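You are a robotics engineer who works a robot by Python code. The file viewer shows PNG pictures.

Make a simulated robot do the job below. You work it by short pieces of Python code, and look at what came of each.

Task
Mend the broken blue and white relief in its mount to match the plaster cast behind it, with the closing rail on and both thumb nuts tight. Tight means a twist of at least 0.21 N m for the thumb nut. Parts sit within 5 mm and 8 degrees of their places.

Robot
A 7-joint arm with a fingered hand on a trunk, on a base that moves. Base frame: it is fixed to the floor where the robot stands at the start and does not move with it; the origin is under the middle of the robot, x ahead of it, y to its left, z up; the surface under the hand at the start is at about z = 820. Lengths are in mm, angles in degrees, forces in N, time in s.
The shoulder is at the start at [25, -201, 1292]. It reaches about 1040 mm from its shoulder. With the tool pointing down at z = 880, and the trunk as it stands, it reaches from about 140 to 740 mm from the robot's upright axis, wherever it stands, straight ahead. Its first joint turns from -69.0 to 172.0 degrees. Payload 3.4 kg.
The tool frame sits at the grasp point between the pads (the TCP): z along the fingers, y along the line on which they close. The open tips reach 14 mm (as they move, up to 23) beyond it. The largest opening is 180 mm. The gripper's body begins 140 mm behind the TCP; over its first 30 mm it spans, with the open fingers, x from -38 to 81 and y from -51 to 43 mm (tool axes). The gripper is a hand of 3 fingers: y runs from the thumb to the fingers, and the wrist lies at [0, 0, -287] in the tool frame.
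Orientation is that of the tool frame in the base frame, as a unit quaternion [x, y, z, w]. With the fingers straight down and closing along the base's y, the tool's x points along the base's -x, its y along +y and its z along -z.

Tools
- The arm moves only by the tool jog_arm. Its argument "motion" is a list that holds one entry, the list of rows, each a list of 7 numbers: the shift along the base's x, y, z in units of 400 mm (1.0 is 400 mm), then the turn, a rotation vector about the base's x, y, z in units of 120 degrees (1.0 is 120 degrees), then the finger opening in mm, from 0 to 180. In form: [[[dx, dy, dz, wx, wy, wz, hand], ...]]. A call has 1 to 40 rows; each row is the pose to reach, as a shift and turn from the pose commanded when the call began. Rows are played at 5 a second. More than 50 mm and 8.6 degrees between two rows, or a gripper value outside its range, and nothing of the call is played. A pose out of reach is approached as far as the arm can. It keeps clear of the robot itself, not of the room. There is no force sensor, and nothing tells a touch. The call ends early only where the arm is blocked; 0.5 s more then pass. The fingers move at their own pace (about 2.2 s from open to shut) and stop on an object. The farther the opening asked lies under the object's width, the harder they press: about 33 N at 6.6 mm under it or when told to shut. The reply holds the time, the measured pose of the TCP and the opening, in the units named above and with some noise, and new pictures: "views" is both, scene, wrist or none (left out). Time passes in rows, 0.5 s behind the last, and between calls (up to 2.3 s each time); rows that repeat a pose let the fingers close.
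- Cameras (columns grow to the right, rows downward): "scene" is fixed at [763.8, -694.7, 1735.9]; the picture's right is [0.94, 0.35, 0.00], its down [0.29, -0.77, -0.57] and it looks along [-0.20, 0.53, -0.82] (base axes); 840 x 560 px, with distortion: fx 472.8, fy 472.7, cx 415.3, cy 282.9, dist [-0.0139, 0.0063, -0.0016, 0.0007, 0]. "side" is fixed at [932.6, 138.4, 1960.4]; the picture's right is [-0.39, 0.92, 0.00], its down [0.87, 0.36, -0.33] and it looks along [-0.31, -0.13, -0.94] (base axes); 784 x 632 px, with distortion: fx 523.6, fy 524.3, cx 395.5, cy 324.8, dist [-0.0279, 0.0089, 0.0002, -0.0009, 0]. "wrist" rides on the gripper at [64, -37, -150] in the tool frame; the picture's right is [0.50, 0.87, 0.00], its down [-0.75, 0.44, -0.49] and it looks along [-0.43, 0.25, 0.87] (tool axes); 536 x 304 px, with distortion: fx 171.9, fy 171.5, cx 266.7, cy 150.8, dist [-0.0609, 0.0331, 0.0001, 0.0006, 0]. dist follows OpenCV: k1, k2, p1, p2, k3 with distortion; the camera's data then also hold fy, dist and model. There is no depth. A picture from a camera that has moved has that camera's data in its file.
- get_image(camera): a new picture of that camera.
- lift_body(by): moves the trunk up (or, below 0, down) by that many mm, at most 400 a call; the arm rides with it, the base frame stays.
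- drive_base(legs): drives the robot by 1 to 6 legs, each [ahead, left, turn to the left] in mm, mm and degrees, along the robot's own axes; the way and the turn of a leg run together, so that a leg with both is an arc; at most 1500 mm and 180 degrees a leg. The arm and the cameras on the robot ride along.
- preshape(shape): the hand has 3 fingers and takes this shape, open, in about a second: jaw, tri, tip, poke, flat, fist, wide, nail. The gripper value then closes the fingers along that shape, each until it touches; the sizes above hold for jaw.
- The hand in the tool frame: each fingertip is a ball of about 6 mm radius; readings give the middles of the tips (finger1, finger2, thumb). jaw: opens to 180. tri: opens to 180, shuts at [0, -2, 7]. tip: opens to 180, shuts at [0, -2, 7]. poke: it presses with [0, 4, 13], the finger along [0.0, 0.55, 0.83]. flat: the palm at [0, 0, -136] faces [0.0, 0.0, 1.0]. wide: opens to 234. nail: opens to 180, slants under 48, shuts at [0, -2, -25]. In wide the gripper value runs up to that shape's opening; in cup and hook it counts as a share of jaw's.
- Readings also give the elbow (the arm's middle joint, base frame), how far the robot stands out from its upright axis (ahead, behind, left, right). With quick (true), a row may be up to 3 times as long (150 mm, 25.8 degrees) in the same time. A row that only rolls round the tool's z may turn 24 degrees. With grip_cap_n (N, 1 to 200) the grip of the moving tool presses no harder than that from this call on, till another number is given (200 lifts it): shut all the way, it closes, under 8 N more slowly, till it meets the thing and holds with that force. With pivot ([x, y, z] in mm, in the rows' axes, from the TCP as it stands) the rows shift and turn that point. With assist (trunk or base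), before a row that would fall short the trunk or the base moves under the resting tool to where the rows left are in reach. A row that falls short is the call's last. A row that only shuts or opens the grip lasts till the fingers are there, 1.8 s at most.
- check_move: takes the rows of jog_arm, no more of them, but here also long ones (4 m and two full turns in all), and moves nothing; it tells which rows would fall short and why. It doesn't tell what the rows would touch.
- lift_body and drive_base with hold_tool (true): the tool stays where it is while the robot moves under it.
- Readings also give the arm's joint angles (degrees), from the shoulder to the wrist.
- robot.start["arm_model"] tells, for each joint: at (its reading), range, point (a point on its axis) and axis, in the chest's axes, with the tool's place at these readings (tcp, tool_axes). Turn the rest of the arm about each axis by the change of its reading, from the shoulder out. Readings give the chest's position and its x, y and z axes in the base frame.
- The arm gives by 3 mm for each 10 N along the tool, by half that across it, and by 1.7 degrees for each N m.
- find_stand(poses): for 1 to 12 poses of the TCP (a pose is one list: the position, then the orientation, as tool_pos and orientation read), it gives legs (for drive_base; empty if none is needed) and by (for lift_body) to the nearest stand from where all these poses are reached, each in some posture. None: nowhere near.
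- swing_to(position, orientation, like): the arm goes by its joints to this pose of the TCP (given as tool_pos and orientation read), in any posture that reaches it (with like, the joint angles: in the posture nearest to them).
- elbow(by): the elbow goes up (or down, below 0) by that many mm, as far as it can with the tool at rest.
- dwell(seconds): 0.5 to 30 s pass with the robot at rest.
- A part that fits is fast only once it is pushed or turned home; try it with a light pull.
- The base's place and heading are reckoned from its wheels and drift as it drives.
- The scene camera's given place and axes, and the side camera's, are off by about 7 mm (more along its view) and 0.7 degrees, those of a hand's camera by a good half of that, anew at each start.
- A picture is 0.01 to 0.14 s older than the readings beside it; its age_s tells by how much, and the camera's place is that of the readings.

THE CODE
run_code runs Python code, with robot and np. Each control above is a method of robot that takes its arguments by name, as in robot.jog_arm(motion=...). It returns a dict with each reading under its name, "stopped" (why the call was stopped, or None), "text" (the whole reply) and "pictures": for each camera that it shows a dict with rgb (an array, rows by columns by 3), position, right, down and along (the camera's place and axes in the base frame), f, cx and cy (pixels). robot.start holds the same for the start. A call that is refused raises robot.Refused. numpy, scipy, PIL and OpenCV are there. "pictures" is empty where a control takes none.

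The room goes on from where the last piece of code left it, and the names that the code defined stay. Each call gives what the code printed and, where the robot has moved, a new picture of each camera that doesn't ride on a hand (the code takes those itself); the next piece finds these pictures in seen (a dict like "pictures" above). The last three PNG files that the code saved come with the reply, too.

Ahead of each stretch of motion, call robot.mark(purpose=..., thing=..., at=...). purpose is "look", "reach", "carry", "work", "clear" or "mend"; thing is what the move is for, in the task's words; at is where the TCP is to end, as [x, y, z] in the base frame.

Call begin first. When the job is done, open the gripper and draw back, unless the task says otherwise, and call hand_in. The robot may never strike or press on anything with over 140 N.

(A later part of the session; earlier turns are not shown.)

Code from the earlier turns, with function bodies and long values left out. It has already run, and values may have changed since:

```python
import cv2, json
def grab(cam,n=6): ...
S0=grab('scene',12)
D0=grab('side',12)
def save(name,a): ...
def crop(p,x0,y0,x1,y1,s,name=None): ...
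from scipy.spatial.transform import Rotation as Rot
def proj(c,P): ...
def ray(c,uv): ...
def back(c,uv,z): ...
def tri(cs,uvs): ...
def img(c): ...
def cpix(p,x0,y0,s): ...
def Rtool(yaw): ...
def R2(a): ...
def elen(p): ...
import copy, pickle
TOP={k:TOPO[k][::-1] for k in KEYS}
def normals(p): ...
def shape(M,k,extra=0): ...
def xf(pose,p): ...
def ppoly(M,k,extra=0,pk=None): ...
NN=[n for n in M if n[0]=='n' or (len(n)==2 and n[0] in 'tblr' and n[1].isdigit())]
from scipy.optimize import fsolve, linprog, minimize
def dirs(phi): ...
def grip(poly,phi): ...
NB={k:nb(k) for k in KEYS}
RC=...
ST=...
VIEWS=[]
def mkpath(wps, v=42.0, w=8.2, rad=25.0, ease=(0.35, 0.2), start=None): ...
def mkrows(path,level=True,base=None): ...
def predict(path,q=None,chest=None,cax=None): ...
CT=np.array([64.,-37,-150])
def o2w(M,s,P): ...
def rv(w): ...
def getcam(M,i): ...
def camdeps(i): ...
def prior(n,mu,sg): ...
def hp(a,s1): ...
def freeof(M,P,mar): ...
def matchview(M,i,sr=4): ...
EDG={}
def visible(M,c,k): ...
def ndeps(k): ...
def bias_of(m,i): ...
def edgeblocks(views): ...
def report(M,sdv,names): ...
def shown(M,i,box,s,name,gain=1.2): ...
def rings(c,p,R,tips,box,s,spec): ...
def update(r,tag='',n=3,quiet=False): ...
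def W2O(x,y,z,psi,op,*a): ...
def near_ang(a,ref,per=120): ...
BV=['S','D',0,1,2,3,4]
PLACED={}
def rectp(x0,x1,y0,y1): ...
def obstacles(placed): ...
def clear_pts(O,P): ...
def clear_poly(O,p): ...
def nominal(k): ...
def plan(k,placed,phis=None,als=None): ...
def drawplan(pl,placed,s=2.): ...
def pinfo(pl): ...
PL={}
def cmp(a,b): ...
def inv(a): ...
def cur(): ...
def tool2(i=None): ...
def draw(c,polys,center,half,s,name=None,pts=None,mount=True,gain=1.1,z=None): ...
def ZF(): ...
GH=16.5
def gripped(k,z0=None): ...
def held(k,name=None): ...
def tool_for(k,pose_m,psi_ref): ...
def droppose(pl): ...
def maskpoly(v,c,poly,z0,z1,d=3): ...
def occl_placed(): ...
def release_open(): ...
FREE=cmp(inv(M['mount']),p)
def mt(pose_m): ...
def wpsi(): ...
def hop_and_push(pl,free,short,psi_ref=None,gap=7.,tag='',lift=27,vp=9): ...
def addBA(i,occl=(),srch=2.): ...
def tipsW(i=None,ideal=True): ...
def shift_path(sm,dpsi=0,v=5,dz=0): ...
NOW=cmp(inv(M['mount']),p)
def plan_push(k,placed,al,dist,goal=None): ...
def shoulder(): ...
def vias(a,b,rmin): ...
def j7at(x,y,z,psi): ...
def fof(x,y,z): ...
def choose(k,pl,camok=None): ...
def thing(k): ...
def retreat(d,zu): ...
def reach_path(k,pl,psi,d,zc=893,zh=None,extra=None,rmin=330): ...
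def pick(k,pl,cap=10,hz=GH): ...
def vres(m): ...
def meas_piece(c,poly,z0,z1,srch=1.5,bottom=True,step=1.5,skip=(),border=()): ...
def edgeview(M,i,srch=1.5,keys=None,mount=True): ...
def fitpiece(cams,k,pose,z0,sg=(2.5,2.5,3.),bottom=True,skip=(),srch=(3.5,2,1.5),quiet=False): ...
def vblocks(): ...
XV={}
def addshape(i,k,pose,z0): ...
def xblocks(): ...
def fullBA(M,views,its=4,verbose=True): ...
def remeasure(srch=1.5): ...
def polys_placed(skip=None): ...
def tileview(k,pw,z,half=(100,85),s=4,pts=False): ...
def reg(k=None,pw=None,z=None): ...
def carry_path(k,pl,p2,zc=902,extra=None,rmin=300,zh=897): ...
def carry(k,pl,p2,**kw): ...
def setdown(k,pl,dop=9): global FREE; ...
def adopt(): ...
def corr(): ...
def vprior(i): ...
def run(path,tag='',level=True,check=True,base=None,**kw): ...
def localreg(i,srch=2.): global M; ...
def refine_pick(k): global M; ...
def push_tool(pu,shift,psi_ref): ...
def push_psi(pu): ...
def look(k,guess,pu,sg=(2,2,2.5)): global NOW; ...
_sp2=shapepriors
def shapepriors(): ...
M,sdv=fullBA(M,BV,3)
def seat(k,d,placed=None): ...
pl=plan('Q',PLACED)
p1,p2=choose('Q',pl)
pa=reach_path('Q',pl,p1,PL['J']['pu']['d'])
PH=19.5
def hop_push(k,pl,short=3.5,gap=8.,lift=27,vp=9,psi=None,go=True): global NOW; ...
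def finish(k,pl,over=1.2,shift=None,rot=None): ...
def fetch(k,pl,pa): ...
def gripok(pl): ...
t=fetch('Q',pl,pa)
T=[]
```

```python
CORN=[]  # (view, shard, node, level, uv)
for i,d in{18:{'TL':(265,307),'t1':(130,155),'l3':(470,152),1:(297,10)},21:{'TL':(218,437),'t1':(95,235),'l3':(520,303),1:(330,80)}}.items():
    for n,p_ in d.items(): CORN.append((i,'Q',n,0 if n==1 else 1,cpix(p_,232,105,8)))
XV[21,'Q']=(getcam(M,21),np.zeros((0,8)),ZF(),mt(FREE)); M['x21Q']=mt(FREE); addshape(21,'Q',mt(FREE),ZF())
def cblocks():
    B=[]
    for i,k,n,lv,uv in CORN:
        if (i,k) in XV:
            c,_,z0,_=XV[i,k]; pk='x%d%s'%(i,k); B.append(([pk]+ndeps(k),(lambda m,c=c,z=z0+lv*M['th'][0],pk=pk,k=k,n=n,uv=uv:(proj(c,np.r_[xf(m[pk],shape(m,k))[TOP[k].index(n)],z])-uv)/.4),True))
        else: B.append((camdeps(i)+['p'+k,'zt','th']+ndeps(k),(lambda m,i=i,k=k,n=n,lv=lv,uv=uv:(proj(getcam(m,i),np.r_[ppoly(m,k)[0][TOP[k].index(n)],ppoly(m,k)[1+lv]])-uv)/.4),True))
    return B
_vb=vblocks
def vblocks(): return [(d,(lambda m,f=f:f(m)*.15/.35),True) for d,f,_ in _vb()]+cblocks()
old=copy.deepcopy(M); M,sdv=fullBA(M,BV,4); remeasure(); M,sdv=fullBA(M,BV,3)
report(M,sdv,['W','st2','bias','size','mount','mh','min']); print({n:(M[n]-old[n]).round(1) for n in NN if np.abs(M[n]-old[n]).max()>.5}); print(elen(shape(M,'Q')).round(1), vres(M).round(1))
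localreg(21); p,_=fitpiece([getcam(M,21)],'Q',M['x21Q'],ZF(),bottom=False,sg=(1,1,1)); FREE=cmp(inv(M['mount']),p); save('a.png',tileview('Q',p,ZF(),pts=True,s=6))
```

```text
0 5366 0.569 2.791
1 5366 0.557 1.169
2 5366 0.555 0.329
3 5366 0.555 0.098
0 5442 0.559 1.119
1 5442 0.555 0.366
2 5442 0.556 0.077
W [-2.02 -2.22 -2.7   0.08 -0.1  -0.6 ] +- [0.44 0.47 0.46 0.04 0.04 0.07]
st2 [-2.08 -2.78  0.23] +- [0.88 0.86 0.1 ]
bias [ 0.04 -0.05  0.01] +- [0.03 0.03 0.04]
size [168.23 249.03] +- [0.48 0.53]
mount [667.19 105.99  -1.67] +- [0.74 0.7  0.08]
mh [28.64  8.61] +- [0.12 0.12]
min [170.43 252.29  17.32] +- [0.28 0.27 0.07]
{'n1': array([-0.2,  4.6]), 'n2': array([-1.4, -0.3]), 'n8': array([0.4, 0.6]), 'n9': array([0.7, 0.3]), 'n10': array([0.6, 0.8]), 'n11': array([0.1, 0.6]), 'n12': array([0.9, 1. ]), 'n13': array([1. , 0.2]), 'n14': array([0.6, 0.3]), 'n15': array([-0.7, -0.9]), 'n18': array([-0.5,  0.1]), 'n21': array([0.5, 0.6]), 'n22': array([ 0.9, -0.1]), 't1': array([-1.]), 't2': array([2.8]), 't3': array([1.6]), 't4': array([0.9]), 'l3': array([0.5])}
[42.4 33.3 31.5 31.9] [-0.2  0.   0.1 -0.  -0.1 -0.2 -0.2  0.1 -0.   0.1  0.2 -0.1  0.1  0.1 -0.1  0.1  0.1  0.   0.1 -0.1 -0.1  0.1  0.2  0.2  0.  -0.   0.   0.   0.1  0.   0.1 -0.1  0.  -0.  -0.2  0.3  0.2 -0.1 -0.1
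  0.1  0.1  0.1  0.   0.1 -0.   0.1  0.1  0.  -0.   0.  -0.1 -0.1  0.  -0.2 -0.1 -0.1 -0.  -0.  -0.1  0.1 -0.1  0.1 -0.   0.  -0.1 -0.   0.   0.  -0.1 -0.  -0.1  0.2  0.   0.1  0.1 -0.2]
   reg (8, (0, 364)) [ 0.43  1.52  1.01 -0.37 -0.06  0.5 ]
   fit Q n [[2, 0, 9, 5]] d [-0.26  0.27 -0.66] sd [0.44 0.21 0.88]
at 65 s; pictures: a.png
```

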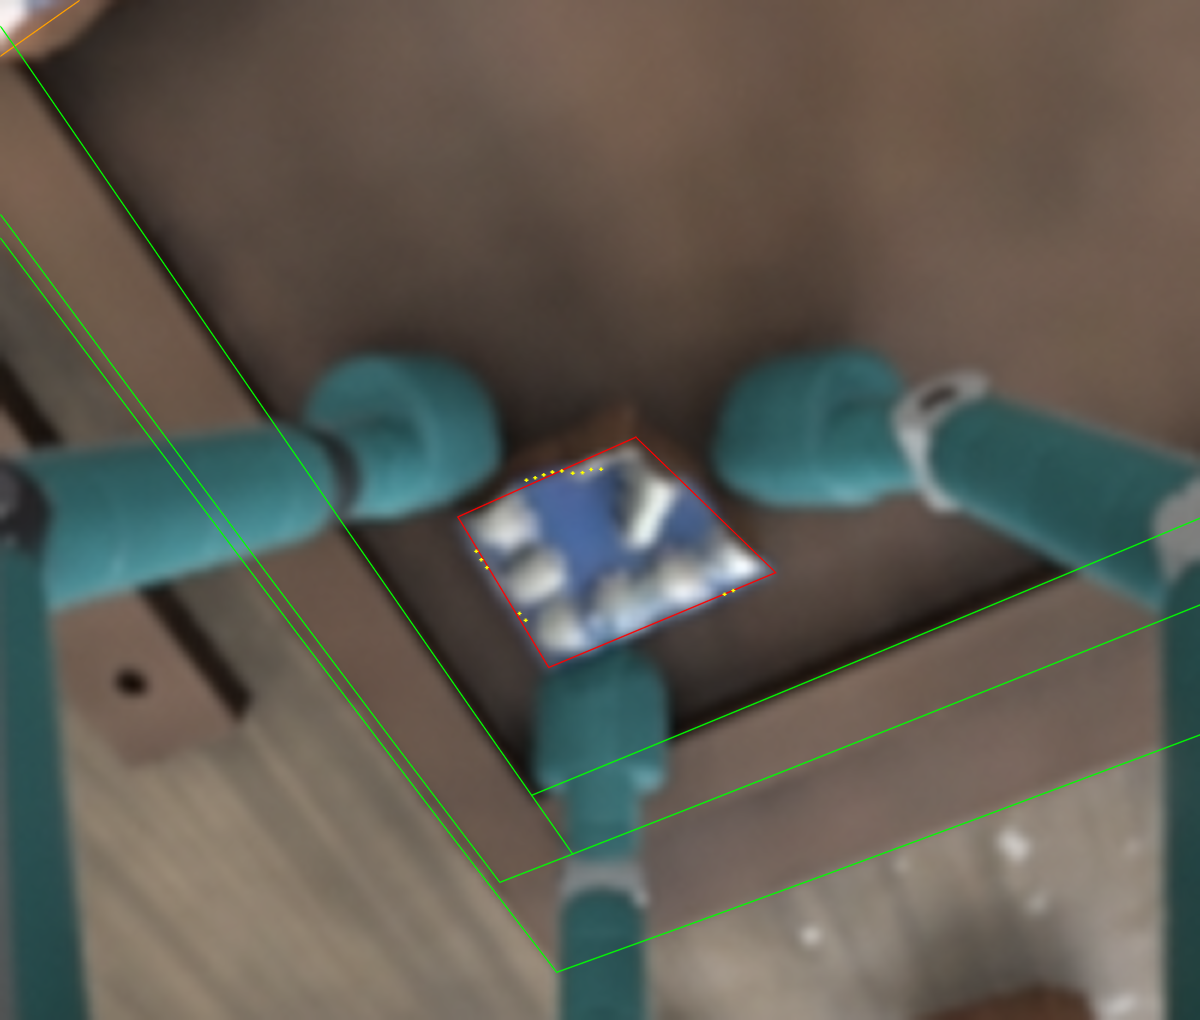

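```python
LASTV={'K':9,'J':17}
def refit_placed():
    for k,i in LASTV.items():
        localreg(i); p,_=fitpiece([getcam(M,i)],k,mt(PLACED[k]),ZF(),bottom=False,sg=(1,1,1),skip=[j for j,o in enumerate(NB[k]) if o in PLACED and list(PLACED).index(o)<list(PLACED).index(k)],quiet=True,srch=(2,1.5)); PLACED[k]=cmp(inv(M['mount']),p); PLACED[k][2]=near_ang(PLACED[k][2],0,360); print(k,(PLACED[k]-nominal(k)).round(2))
refit_placed()
def replan_push(k,pl):
    goal=seat(k,pl['pu']['d']); u=goal[:2]-FREE[:2]; al=np.degrees(np.arctan2(u[1],u[0])); pu=plan_push(k,PLACED,al,np.linalg.norm(u)); assert pu is not None
    pl['pu']=pu; pl['al']=al; pl['dist']=np.linalg.norm(u); pinfo(pl)
def nearok(k,pl,tol=2.2,rot=5.5):
    e=seat(k,pl['pu']['d'])-NOW; d=pl['pu']['d']; return abs(e[0]*d[1]-e[1]*d[0])<tol and abs(e[2])<rot and -1<e[:2]@d<7
replan_push('Q',pl); t1=hop_push('Q',pl)
if nearok('Q',pl): t2=finish('Q',pl); LASTV['Q']=cur(); save('a.png',np.hstack([t1,t2]))
else: save('a.png',t1)
```

```text
reg (0, (0, 204)) [-0.16  0.07  0.03 -0.1  -0.03 -0.03]
K [ 0.65 -2.07  0.1 ]
   reg (4, (54, 249)) [-0.91 -1.16 -0.35 -0.01 -0.08  0.27]
J [ 0.29 -1.99  0.17]
Q al 54 dist 35 grip phi 62 r 25.4 ang 28 cv 6.3 push r 13.9 phi -123 [ 35. -35.] [-8.  8.] cl 3.0
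[22 Q slid] t=69.2 rows 17 [631.   68.2 865.5] psi 84.4 err [-1.  -0.9 -2.5] -0.9 tilt [-0.5  0.2] w 15.6 q [40, 76, -88, 127, 49, -63, -88]  
   reg (7, (0, 165)) [0.23 1.21 0.56 0.03 0.01 0.05]
   fit Q n [[6, 0, 0, 2]] d [-0.99 -0.55  0.26] sd [0.76 0.43 2.19]
   to seat [ 3.   3.4 -0.3] vs nominal [-2.6 -1.4  0.3] tips [5.5 6.1]
[23 Q home] t=69.9 rows 3 [634.5  71.7 866.5] psi 84.3 err [-0.6 -2.   0.5] -0.13 tilt [-0.5  0.2] w 15.6 q [41, 75, -88, 127, 50, -63, -88]  
   reg (8, (0, 392)) [-0.23  2.31 -0.31  0.05 -0.04  0.07]
   fit Q n [[4, 0, 0, 2]] d [-0.32  0.74 -0.2 ] sd [0.6  0.48 1.09]
   to seat [ 0.3 -0.7  0.2] vs nominal [ 0.   2.8 -0.2] tips [5.  5.7]
at 70 s; pictures: scene, side, a.png
```

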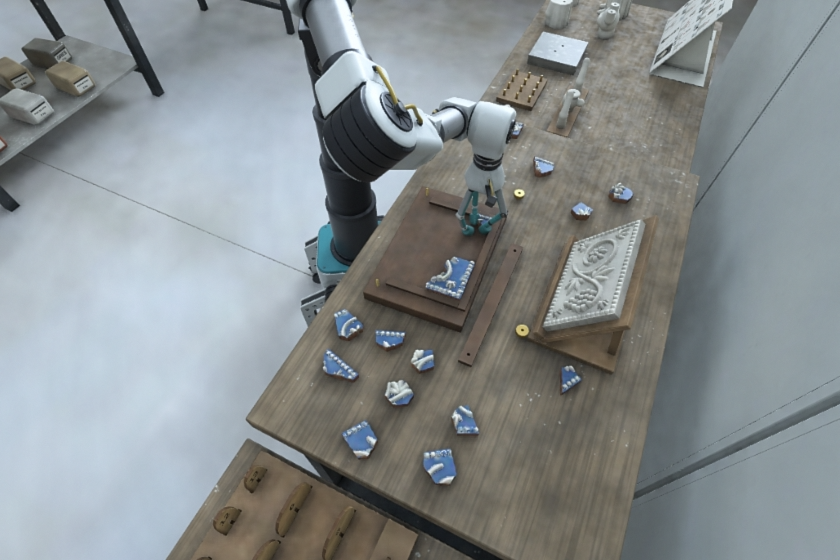

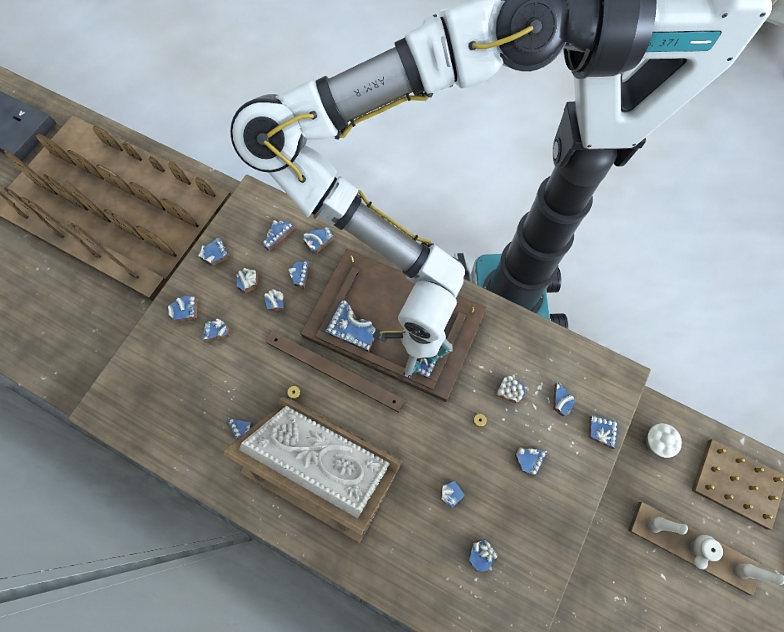

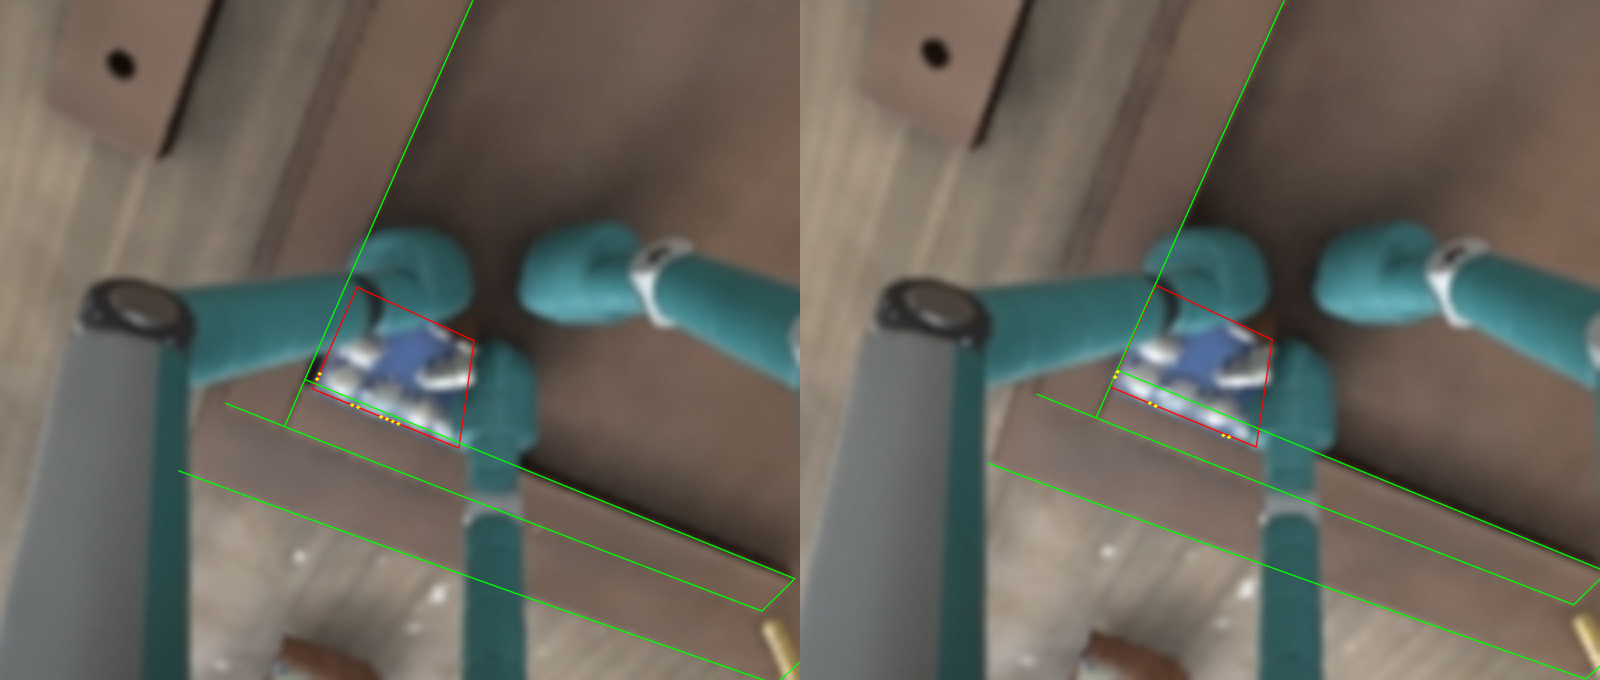

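```python
Sc,Dc=getcam(M,'S'),getcam(M,'D')
crop(S0,510,290,650,410,9,'a.png'); crop(D0,215,385,305,505,9,'b.png')
save('c.png',np.vstack([crop(VIEWS[i],100,60,440,304,3) for i in(21,4)])); print(VIEWS[21]['tips'],VIEWS[4]['tips'])
```

```text
[[ 23.5  13.1   5.7]
 [-25.8  13.1   6.4]
 [ -0.1 -27.9   6.5]] [[ 36.4  22.4   7.3]
 [-36.9  20.8   6.5]
 [  0.5 -43.4   7.2]]
at 70 s; pictures: a.png, b.png, c.png
```

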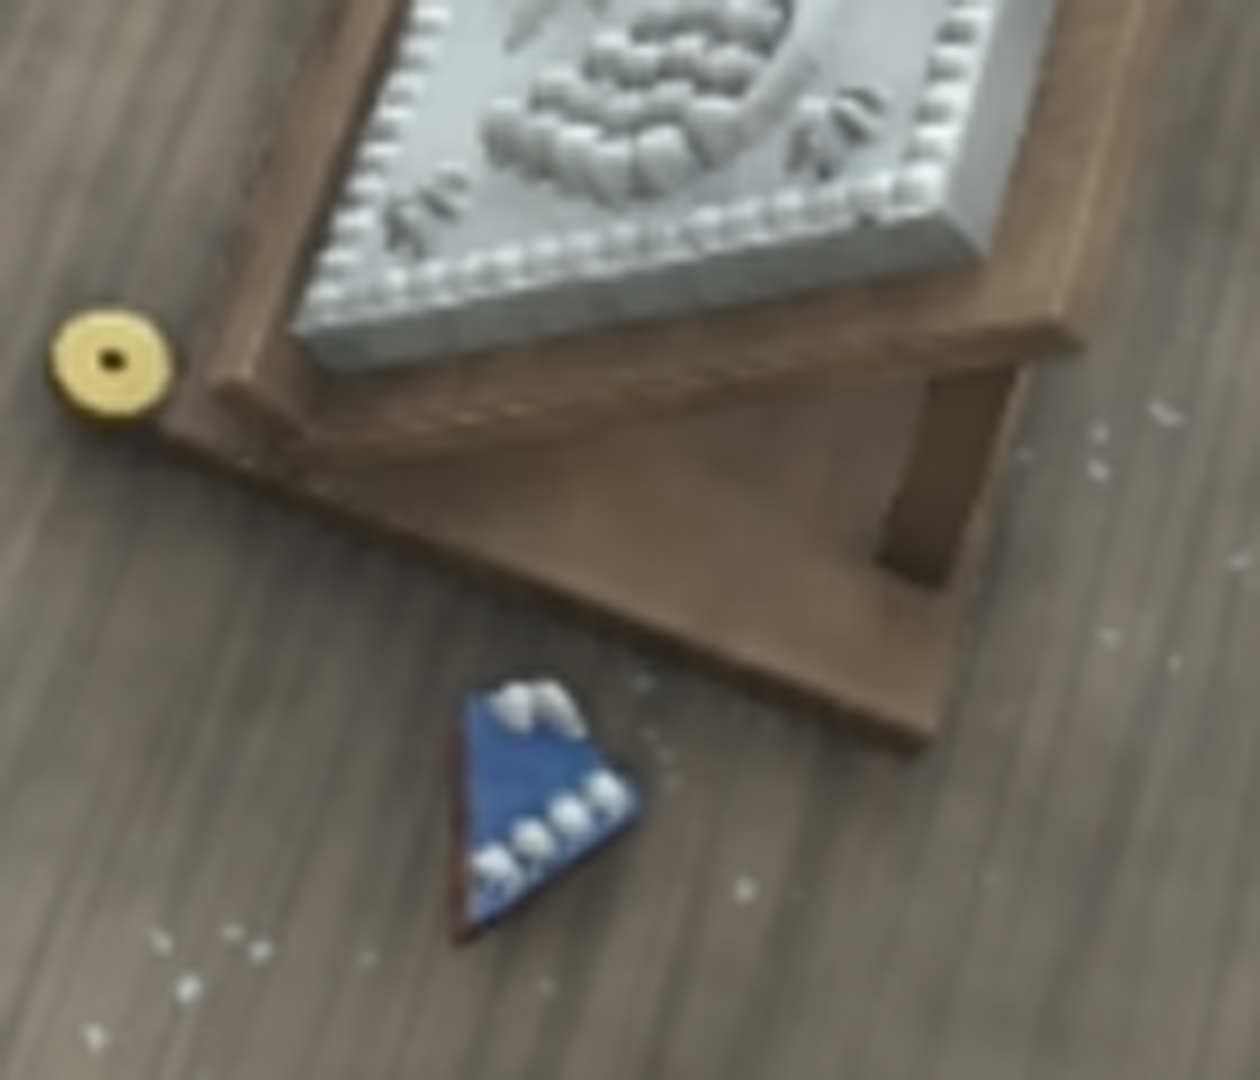

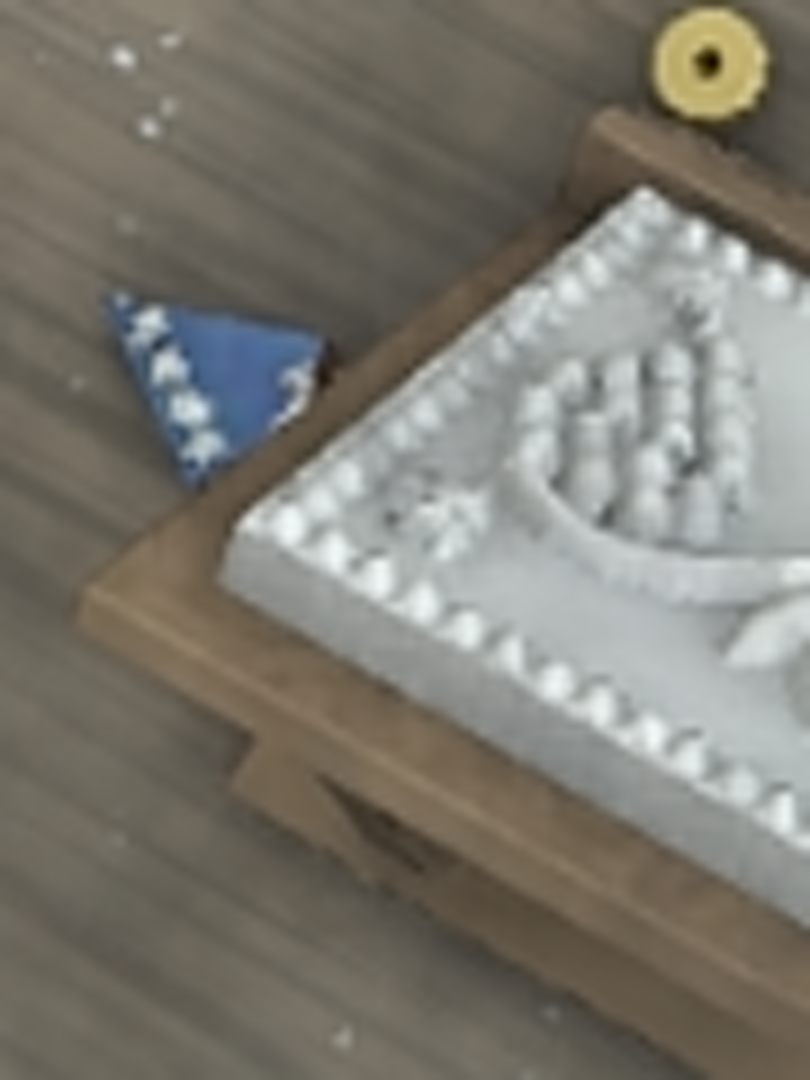

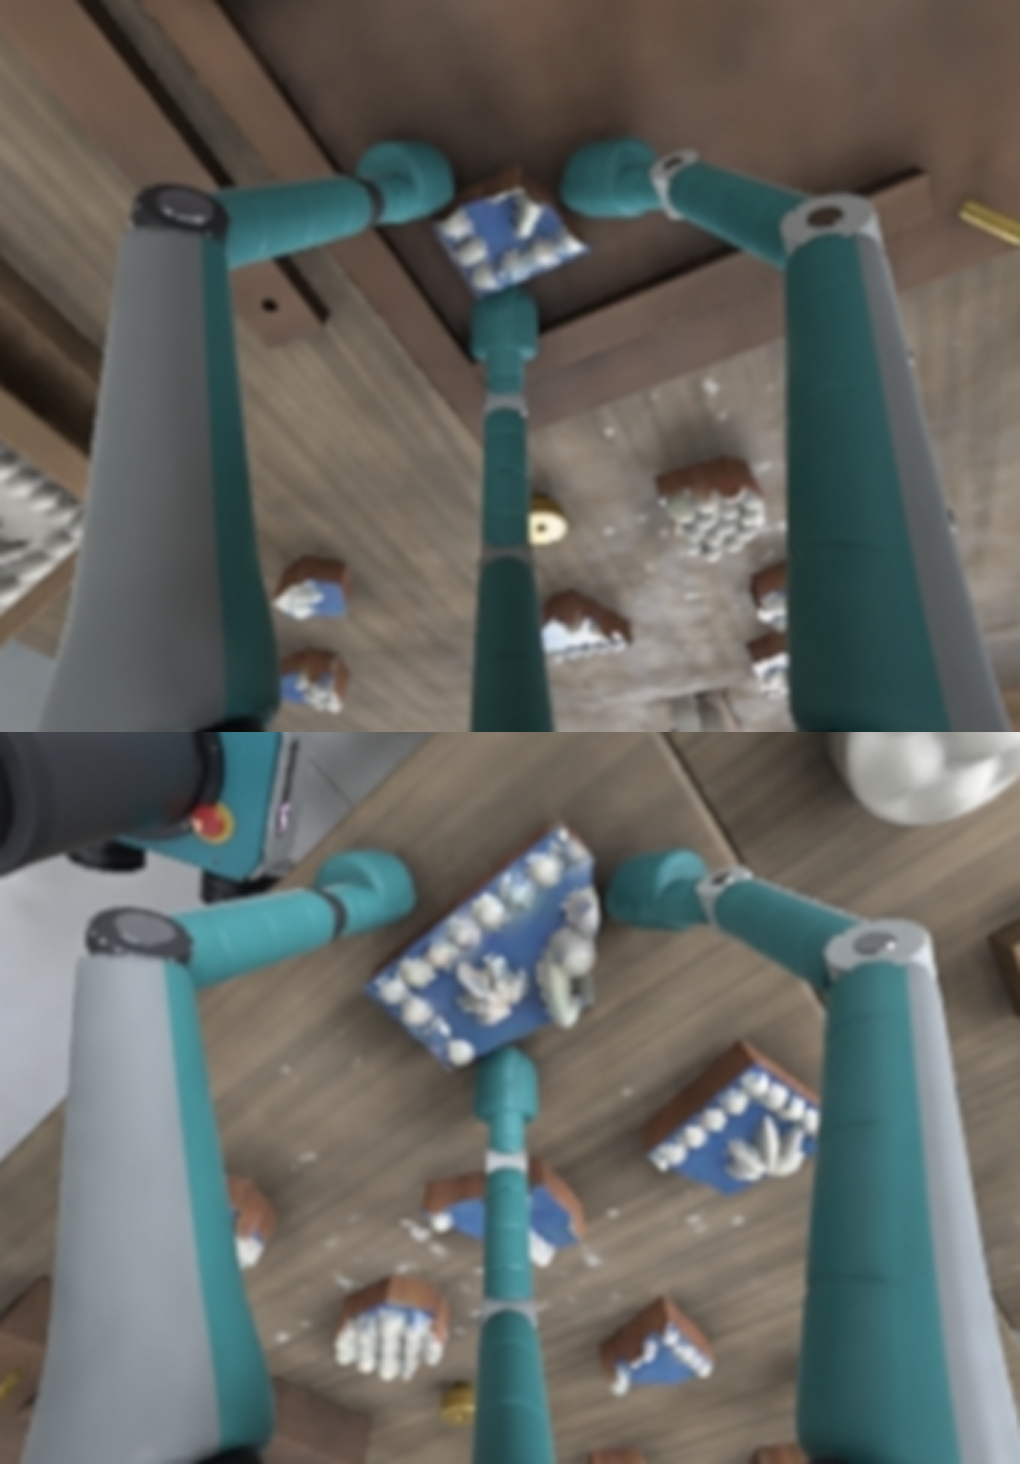

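```python
sa=lambda p:cpix(p,510,290,9); sb=lambda p:cpix(p,215,385,9)
EZ={}
for n,a,b in[('boardTop',(1062,316),(85,595)),('boardTopBack',(1083,348),(76,622)),('lipTop',(248,378),(594,122)),('lipFront',(210,382),(610,104)),('baseBack',(932,738),(232,785)),('castTop',(945,208),(232,528))]:
    EZ[n],e=tri([Sc,Dc],[sa(a),sb(b)]); print(n,EZ[n].round(1),e)
print('baseFront',back(Sc,sa((158,422)),EZ['baseBack'][2]).round(1),'board low',back(Sc,sa((305,440)),848).round(1))
cw=dict(VIEWS[0]); cw['position']=CT+M['W'][:3]; cw['right'],cw['down'],cw['along']=RC@rv(M['W'][3:]).T
def infinger(uv,ang,off):
    u=np.array([np.cos(np.radians(ang)),np.sin(np.radians(ang)),0]); n=np.cross([0,0,1],u); n*=np.sign(n@cw['position']); d=ray(cw,uv); P=cw['position']+d*(off-n@cw['position'])/(n@d); return (P@u).round(1),P[2].round(1)
for nm,pL,pR,pD in[('w48',(182,208),(825,216),(676,162)),('w73',(143,930-732),(876,944-732),(723,880-732))]:
    print(nm,infinger(cpix(pL,100,60,3),-90,7),infinger(cpix(pR,100,60,3),30,7),infinger(cpix(pD,100,60,3),30,6))
print(ppoly(M,'I')[0].round(1),M['pI'])
for p_ in range(0,120,4):
    g=grip(shape(M,'I'),p_)
    if g['ok'] and g['cv'].min()>2: print(p_,'world',round((p_+M['pI'][2])%120),xf(M['pI'],g['c']).round(1),round(g['r'],1),g['ang'].round(),g['cv'].round())
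```

```text
boardTop [ 970.9 -181.7 1003.8] [array([ 0.13, -0.  ]), array([ 0.08, -0.08])]
boardTopBack [ 977.  -183.1  997.3] [array([-0.13, -0.11]), array([-0.1 ,  0.12])]
lipTop [ 833.7 -168.6  867.9] [array([-0.48, -0.31]), array([-0.32,  0.44])]
lipFront [ 827.  -168.8  861.1] [array([-0.14, -0.13]), array([-0.1 ,  0.14])]
baseBack [1003.1 -185.4  833.2] [array([-0.4 , -0.25]), array([-0.29,  0.34])]
castTop [ 947.3 -161.9  999.9] [array([0.27, 0.06]), array([ 0.18, -0.2 ])]
baseFront [ 820.2 -167.1  833.2] board low [ 852.6 -168.4  848. ]
w48 (np.float64(69.0), np.float64(-73.8)) (np.float64(66.1), np.float64(-70.8)) (np.float64(54.2), np.float64(-18.9))
w73 (np.float64(74.2), np.float64(-76.0)) (np.float64(71.8), np.float64(-75.7)) (np.float64(65.3), np.float64(-24.2))
[[ 919.6 -207.8]
 [ 901.8 -215.4]
 [ 914.3 -268.6]
 [ 944.8 -226.7]] [ 920.55386014 -233.00251195  -36.09533194]
0 world 84 [ 922.3 -227.7] 23.6 [ 0. 31. 11.] [14.  2. 21.]
20 world 104 [ 921.3 -228.1] 25.7 [20. -9. 31.] [ 6.  2. 25.]
24 world 108 [ 920.9 -229. ] 26.2 [24. -5. 35.] [ 5.  5. 22.]
28 world 112 [ 920.5 -230. ] 26.8 [28. -1. 39.] [ 4.  7. 19.]
32 world 116 [ 920.1 -231. ] 27.6 [32.  3. 43.] [ 3.  9. 17.]
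36 world 120 [ 919.7 -232.1] 28.6 [36.  7. 47.] [ 2.  7. 13.]
72 world 36 [ 922.9 -235.7] 27.6 [-17. -37. -48.] [ 4.  8. 11.]
76 world 40 [ 922.8 -234.8] 26.4 [-13. -33. -44.] [ 7.  9. 14.]
80 world 44 [ 922.8 -234. ] 25.4 [ -9. -29. -40.] [ 9. 10. 17.]
84 world 48 [ 922.7 -233.3] 24.7 [ -5. -25. -36.] [11. 12. 19.]
88 world 52 [ 922.7 -232.6] 24.0 [ -1. -21. -32.] [14. 13. 21.]
92 world 56 [ 922.6 -232. ] 23.6 [  3. -17. -28.] [16. 14. 23.]
96 world 60 [ 922.6 -231.4] 23.2 [  7. -13. -24.] [14. 15. 26.]
100 world 64 [ 922.5 -230.7] 23.0 [ 11.  -9. -20.] [12. 16. 24.]
104 world 68 [ 922.5 -230.1] 22.9 [ 15.  -5. -16.] [10. 17. 22.]
108 world 72 [ 922.4 -229.5] 22.9 [ 19.  -1. -12.] [ 8. 18. 20.]
112 world 76 [ 922.4 -228.9] 23.0 [23.  3. -8.] [ 6. 19. 18.]
116 world 80 [ 922.4 -228.3] 23.3 [27.  7. -4.] [ 4. 20. 16.]
at 70 s; pictures: none, as the robot has not moved
```

```python
# easel as boxes in its own frame
ey=np.array([EZ['baseBack'][0]-820.2,EZ['baseBack'][1]+167.1,0]); ex_=ey/np.linalg.norm(ey); ey_=np.array([-ex_[1],ex_[0],0]); E0=np.array([820.2,-167.1,820.])
def eloc(P): d=np.asarray(P)-E0; return np.stack([d@ex_,d@ey_,d[...,2]],-1)
bt=eloc(EZ['boardTop']); bl=eloc(np.array([852.6,-168.4,848.])); su=(bt-bl)*[1,0,1]; SL=np.linalg.norm(su); su/=SL; sn=np.array([-su[2],0,su[0]])
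prop=eloc(back(Sc,sa((915,572)),833.2)); print('prop',prop.round(),bt.round(),bl.round(),np.degrees(np.arcsin(su[2])))
def boxd(q,lo,hi): return np.linalg.norm(np.maximum(np.maximum(np.array(lo)-q,q-np.array(hi)),0),axis=-1)
def easel_d(P):
    q=eloc(P); b=np.stack([(q-bl)@su,q[...,1],(q-bl)@sn],-1)
    return np.min([boxd(q,[0,0,0],[185,290,13.5]),boxd(b,[-12,-1,-10],[SL,291,0]),boxd(b,[0,18,0],[172,272,27]),boxd(b,[-11,-1,0],[1,291,29]),boxd(q,[prop[0]-14,prop[1]-3,0],[prop[0]+14,260,170])],0)
def handpts(x,y,z,psi,op):
    r=op/2+6; kn=np.interp(r,[6,30,43,96],[57,69,74,92]); prof=[(r,7,7),(r+6,-5,11.5),(r+22,-21,7.5),(kn,-73,9),(25,-150,10)]; P=[];Rr=[]
    for u in dirs(psi+30):
        for (r0,z0,a0),(r1,z1,a1) in zip(prof,prof[1:]):
            for t in np.linspace(0,1,7): P.append([*(np.array([x,y])+u*(r0+(r1-r0)*t)),z-(z0+(z1-z0)*t)]); Rr.append(a0+(a1-a0)*t)
    for a in range(0,360,20):
        for zz in(148,170,200,240): P.append([x+40*np.cos(np.radians(a)),y+40*np.sin(np.radians(a)),z+zz]); Rr.append(10)
    P.append([x+74*np.cos(np.radians(psi+210)),y+74*np.sin(np.radians(psi+210)),z+158]); Rr.append(20)
    return np.array(P),np.array(Rr)
def easel_clear(pa):
    s=ST['stand']; out=[]; pa=np.vstack([np.r_[ST['pos'],ST['psi'],ST['open']],pa])
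    for a,b in zip(pa,pa[1:]):
        c=99
        for t in(.33,.66,1):
            p=a+(b-a)*t; w=o2w(M,s,p[:3]); P,Rr=handpts(*w,p[3]+M['st%d'%s][2],p[4]); c=min(c,(easel_d(P)-Rr).min())
        out.append(c)
    return np.array(out)
pl=plan('I',PLACED,phis=[88.,90.,92.]); PL['I']=pl; pinfo(pl); p1,p2=choose('I',pl,camok=lambda a:not 30<a<170)
g=pl['g']; c=xf(M['pI'],g['c']); op=2*(g['r']-6)+11; ps=wpsi()
WI=retreat(PL['Q']['pu']['d'],893)+[W2O(760,-215,900,ps+(p1-ps)*.6,op),W2O(c[0]-25,c[1]-52,880,p1,op),W2O(c[0],c[1]-14,866,p1,op,20)]
pa=mkpath(WI,rad=25); print(len(pa),easel_clear(pa).round()); print(predict(pa).round()[::4])
pb=mkpath([W2O(*c,863,p1,op,10),W2O(*c,836.5,p1,op,10)],start=pa[-1],rad=5); print(easel_clear(np.vstack([pa,pb]))[-len(pb):].round())
print(robot.check_move(motion=[mkrows(np.vstack([pa,pb]))])['text']); save('a.png',drawplan(pl,PLACED))
```

```text
prop [171.  40.  13.] [151.   0. 184.] [32.  2. 28.] 52.62946824595225
I al 45 dist 37 grip phi 92 r 23.6 ang 28 cv 13.9 push r 15.6 phi -131 [5. 5.] [-13.  14.] cl 3.0
   psi options [(np.float64(21.1), np.float64(25.9), np.float64(60.3), -121, -67)] ik 6.8 0.1
18 [99. 99. 99. 99. 99. 99. 96. 79. 66. 65. 45. 38. 35. 30. 22. 15. 10.  9.]
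[[  40.   76.  -88.  127.   49.  -63.  -88.    0.]
 [  42.   86.  -86.  123.   60.  -57.  -92.    0.]
 [  43.   91.  -84.  104.   79.  -51. -103.    0.]
 [  49.   75.  -79.   63.   95.  -59. -113.    0.]
 [  55.   51.  -70.   20.   91.  -67. -126.    2.]]
[ 7.  2. -2. -0.  3.  4.  4.]
would fall short: row 22, 23, 24, 25 (row 22: the arm is stretched; short by 7.0 mm and 0.0 degrees; the last pose is in reach with the trunk moved by -50.0 mm; with assist the robot looks for a place from which the rows are in reach)
fingertips at the last pose, as now bent (base frame): [[911.0, -232.0, 830.0], [932.0, -220.0, 830.0], [931.0, -245.0, 830.0]]
at 70 s; pictures: scene, side, a.png
```

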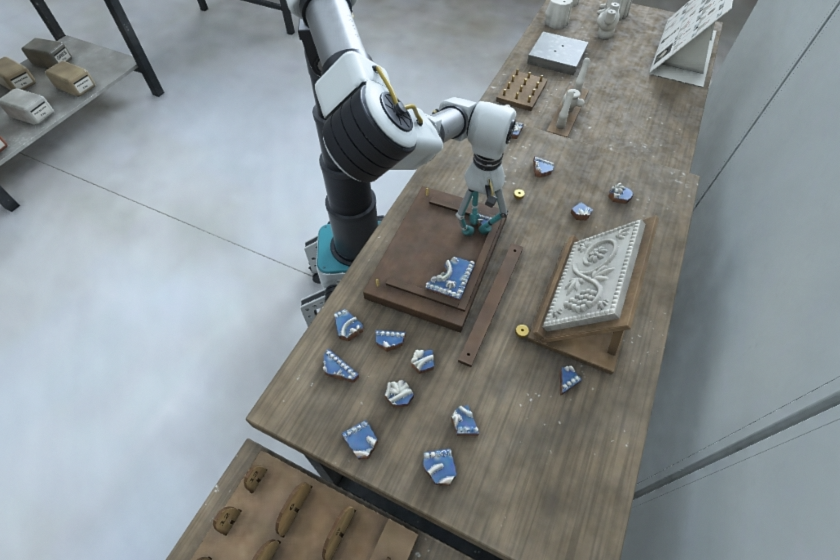

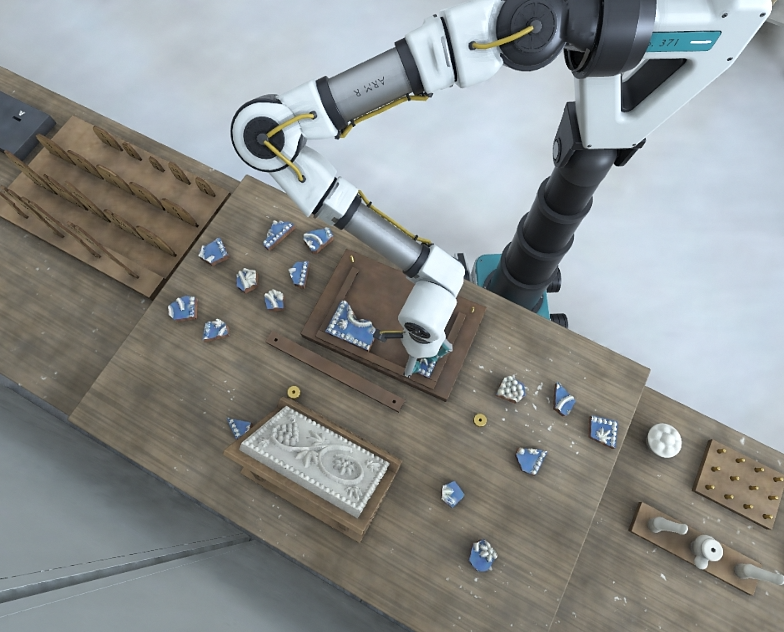

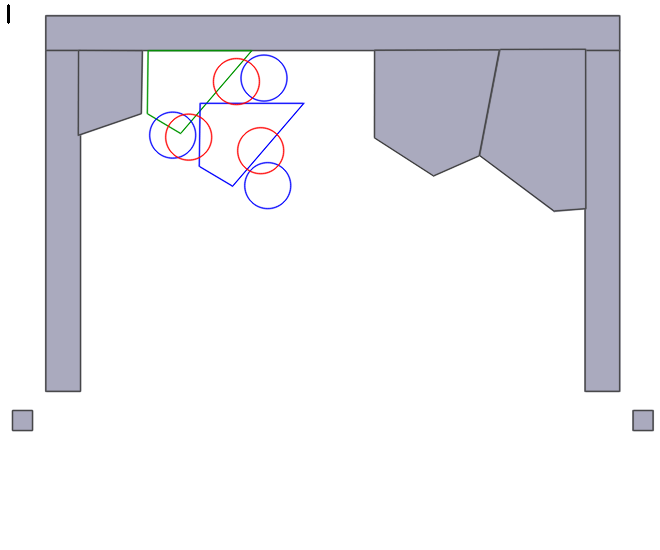

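```python
LEAN=[0.,0.]  # direction of the lean of the hand's top relative to psi, angle
def Rlean(psi):
    a=np.radians(psi+LEAN[0]); return rv(LEAN[1]*np.array([-np.sin(a),np.cos(a),0]))
def mkrows(path,level=True,base=None):
    p0,psi0=(ST['pos'],ST['psi']) if base is None else (np.array(base[:3]),base[3])
    tilt=Rot.from_matrix(Rlean(ST['psi'])@Rtool(ST['psi'])@ST['R'].T).as_rotvec(); rows=[]
    for i,p in enumerate(path):
        a=np.radians(p[3]-psi0); f=min(1,(i+1)/max(1,len(path)*.5)) if level and abs(a)<5.5 else 0
        if level=='late': f=np.clip((i-1)/max(1,len(path)*.4),0,1)
        t=tilt*f/2; cz,sz=np.cos(a/2),np.sin(a/2)
        w_=cz-sz*t[2]; vec=cz*t+np.array([0,0,sz])+np.cross([0,0,sz],t); nv=np.linalg.norm(vec)
        rv_=vec/nv*2*np.arctan2(nv,w_) if nv>1e-9 else np.zeros(3)
        rows.append([*((p[:3]-p0)/400),*(np.degrees(rv_)/120),float(np.clip(p[4],0,180))])
    return [[float(x) for x in r] for r in rows]
_hp=handpts
def handpts(x,y,z,psi,op):
    P,Rr=_hp(x,y,z,psi,op); o=np.array([x,y,z]); return (P-o)@Rlean(psi).T+o,Rr
pl=plan('I',PLACED,phis=[90.]); PL['I']=pl; pinfo(pl); p1,p2=choose('I',pl,camok=lambda a:not 30<a<170); g=pl['g']; c=xf(M['pI'],g['c']); op=2*(g['r']-6)+11
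LEAN[:]=[240-p1,5.]
pb=mkpath([W2O(*c,864,p1,op,10),W2O(*c,837.5,p1,op,10)],start=W2O(c[0]-4,c[1]-14,868,p1,op),rad=5); print(easel_clear(pb)[1:].round())
LEAN[:]=[0,0]
robot.mark(purpose='clear',thing=thing('Q'),at=[628.,66.,893.])
run(mkpath(retreat(PL['Q']['pu']['d'],893),rad=4),'off Q',level=False)
robot.mark(purpose='reach',thing=thing('I'),at=[float(c[0]),float(c[1]),837.])
def newstand(same=True):
    n=max(int(x[2:]) for x in M if x[:2]=='st' and x[2:].isdigit())+1; M['st%d'%n]=M['st%d'%ST['stand']].copy(); ST['stand']=n
r=robot.lift_body(by=-60,hold_tool=True); v=update(r,'trunk down')
LEAN[:]=[240-p1,5.]; ps=wpsi()
pa=mkpath([W2O(760,-215,900,ps+(p1-ps)*.6,op),W2O(c[0]-25,c[1]-52,884,p1,op),W2O(c[0]-4,c[1]-14,868,p1,op,20)],rad=25); print(easel_clear(pa).round())
print(robot.check_move(motion=[mkrows(np.vstack([pa,pb]))])['text'])
```

```text
I al 45 dist 37 grip phi 90 r 23.8 ang 30 cv 13.3 push r 15.6 phi -131 [5. 5.] [-13.  14.] cl 3.0
   psi options [(np.float64(21.1), np.float64(23.9), np.float64(58.3), -119, -65)] ik 7.0 0.1
[ 5.  4.  5.  7.  9. 10.]
[24 off Q] t=71.3 rows 4 [630.7  68.  892.6] psi 84.3 err [ 0.7 -0.4 -0.4] -0.13 tilt [-0.5  0.2] w 15.6 q [42, 78, -87, 131, 52, -65, -89]  
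[25 trunk down] t=73.0 [630.9  68.1 894.9] psi 84.80 tilt [-0.52  0.4 ] w 15.6 q [47, 83, -84, 137, 58, -70, -90] chest 1375.3 tips [[11.6, 6.5, 7.5], [-12.7, 6.9, 6.1], [-0.8, -14.3, 6.8]]  
[99. 99. 99. 99. 99. 83. 67. 65. 52. 41. 40. 40. 29. 18. 13. 11.]
every row is in reach
fingertips at the last pose, as now bent (base frame): [[910.0, -230.0, 829.0], [933.0, -220.0, 830.0], [929.0, -245.0, 828.0]]
at 73 s; pictures: scene, side
```

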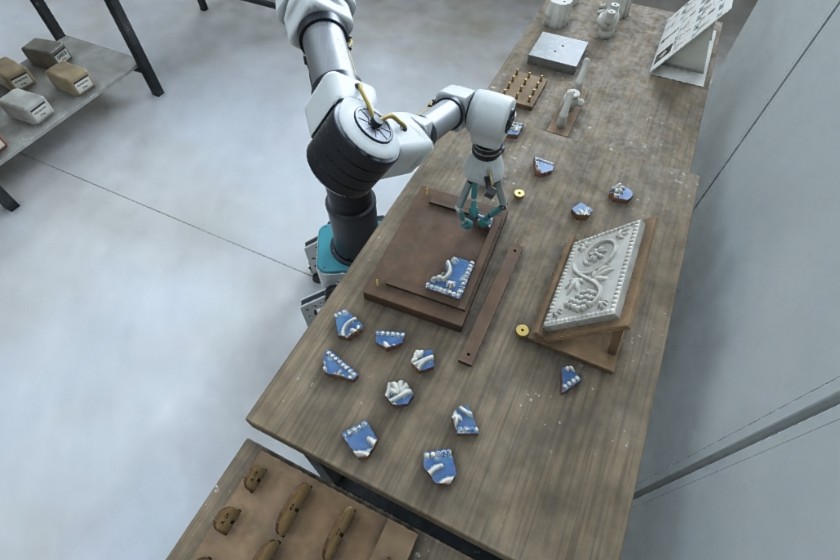

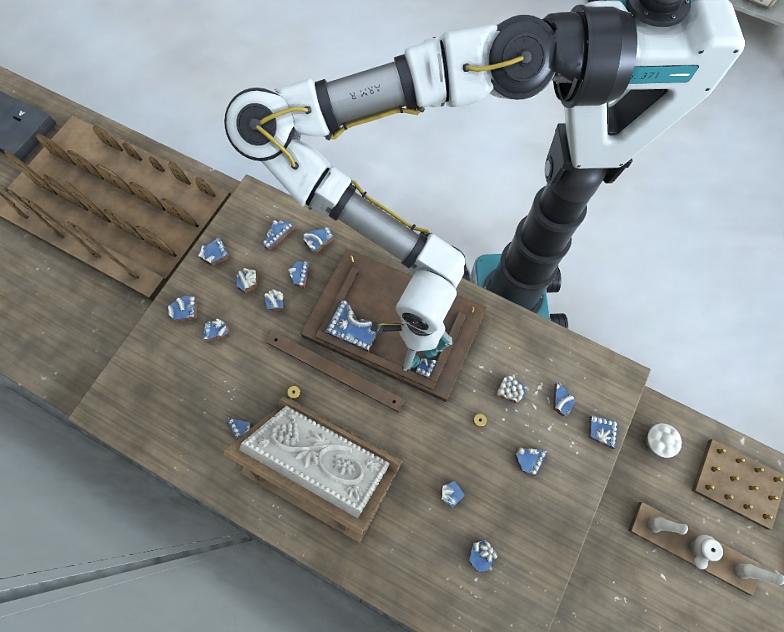

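```python
LEAN[:]=[240-p1,6.]
pa=mkpath([W2O(760,-215,900,ps+(p1-ps)*.6,op),W2O(c[0]-25,c[1]-55,884,p1,op),W2O(c[0]-5,c[1]-18,866,p1,op,20)],rad=25); print(easel_clear(pa).round())
run(pa,'over I'); t1=refine_pick('I')
def nowcam(n): 
    c_=getcam(M,{'scene':'S','side':'D'}[n]); c_['avg']=grab(n,3)['avg']; return c_
def drawhand(c_,center,half,s):
    t=draw(c_,[],center,half,s,mount=False,gain=1.); uv=proj(c_,center); x0=int(np.clip(uv[0]-half[0],0,img(c_).shape[1]-2*half[0])); y0=int(np.clip(uv[1]-half[1],0,img(c_).shape[0]-2*half[1]))
    a,z=tool2(); P,Rr=handpts(*a[:2],z,a[2],ST['open'])
    for p,r_ in zip(P[:84],Rr): cv2.circle(t,tuple(np.int32((proj(c_,p)-[x0,y0]+.5)*s)),2,(255,0,0),-1)
    return t
save('a.png',np.hstack([drawhand(nowcam(n),np.array([925,-230,920.]),(75,75),6) for n in('scene','side')])); save('b.png',crop(VIEWS[cur()],0,0,536,304,2.5)); save('c.png',t1)
```

```text
[99. 99. 99. 99. 99. 83. 67. 65. 52. 43. 43. 43. 34. 23. 17. 15.]
[26 over I] t=77.3 rows 16 [ 917.8 -249.6  865.8] psi 23.8 err [-0.9 -0.6 -0.2] 0.11 tilt [2.9 5. ] w 45.6 q [56, 71, -76, 52, 98, -65, -111]  
   pick view (8, (16, 17)) v [ 0.99 -0.45  0.02  0.09  0.15  0.12] shard moved [-0.09  0.32 -0.07] sd [0.14 0.32 0.52]
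at 77 s; pictures: scene, side, a.png, b.png, c.png
```

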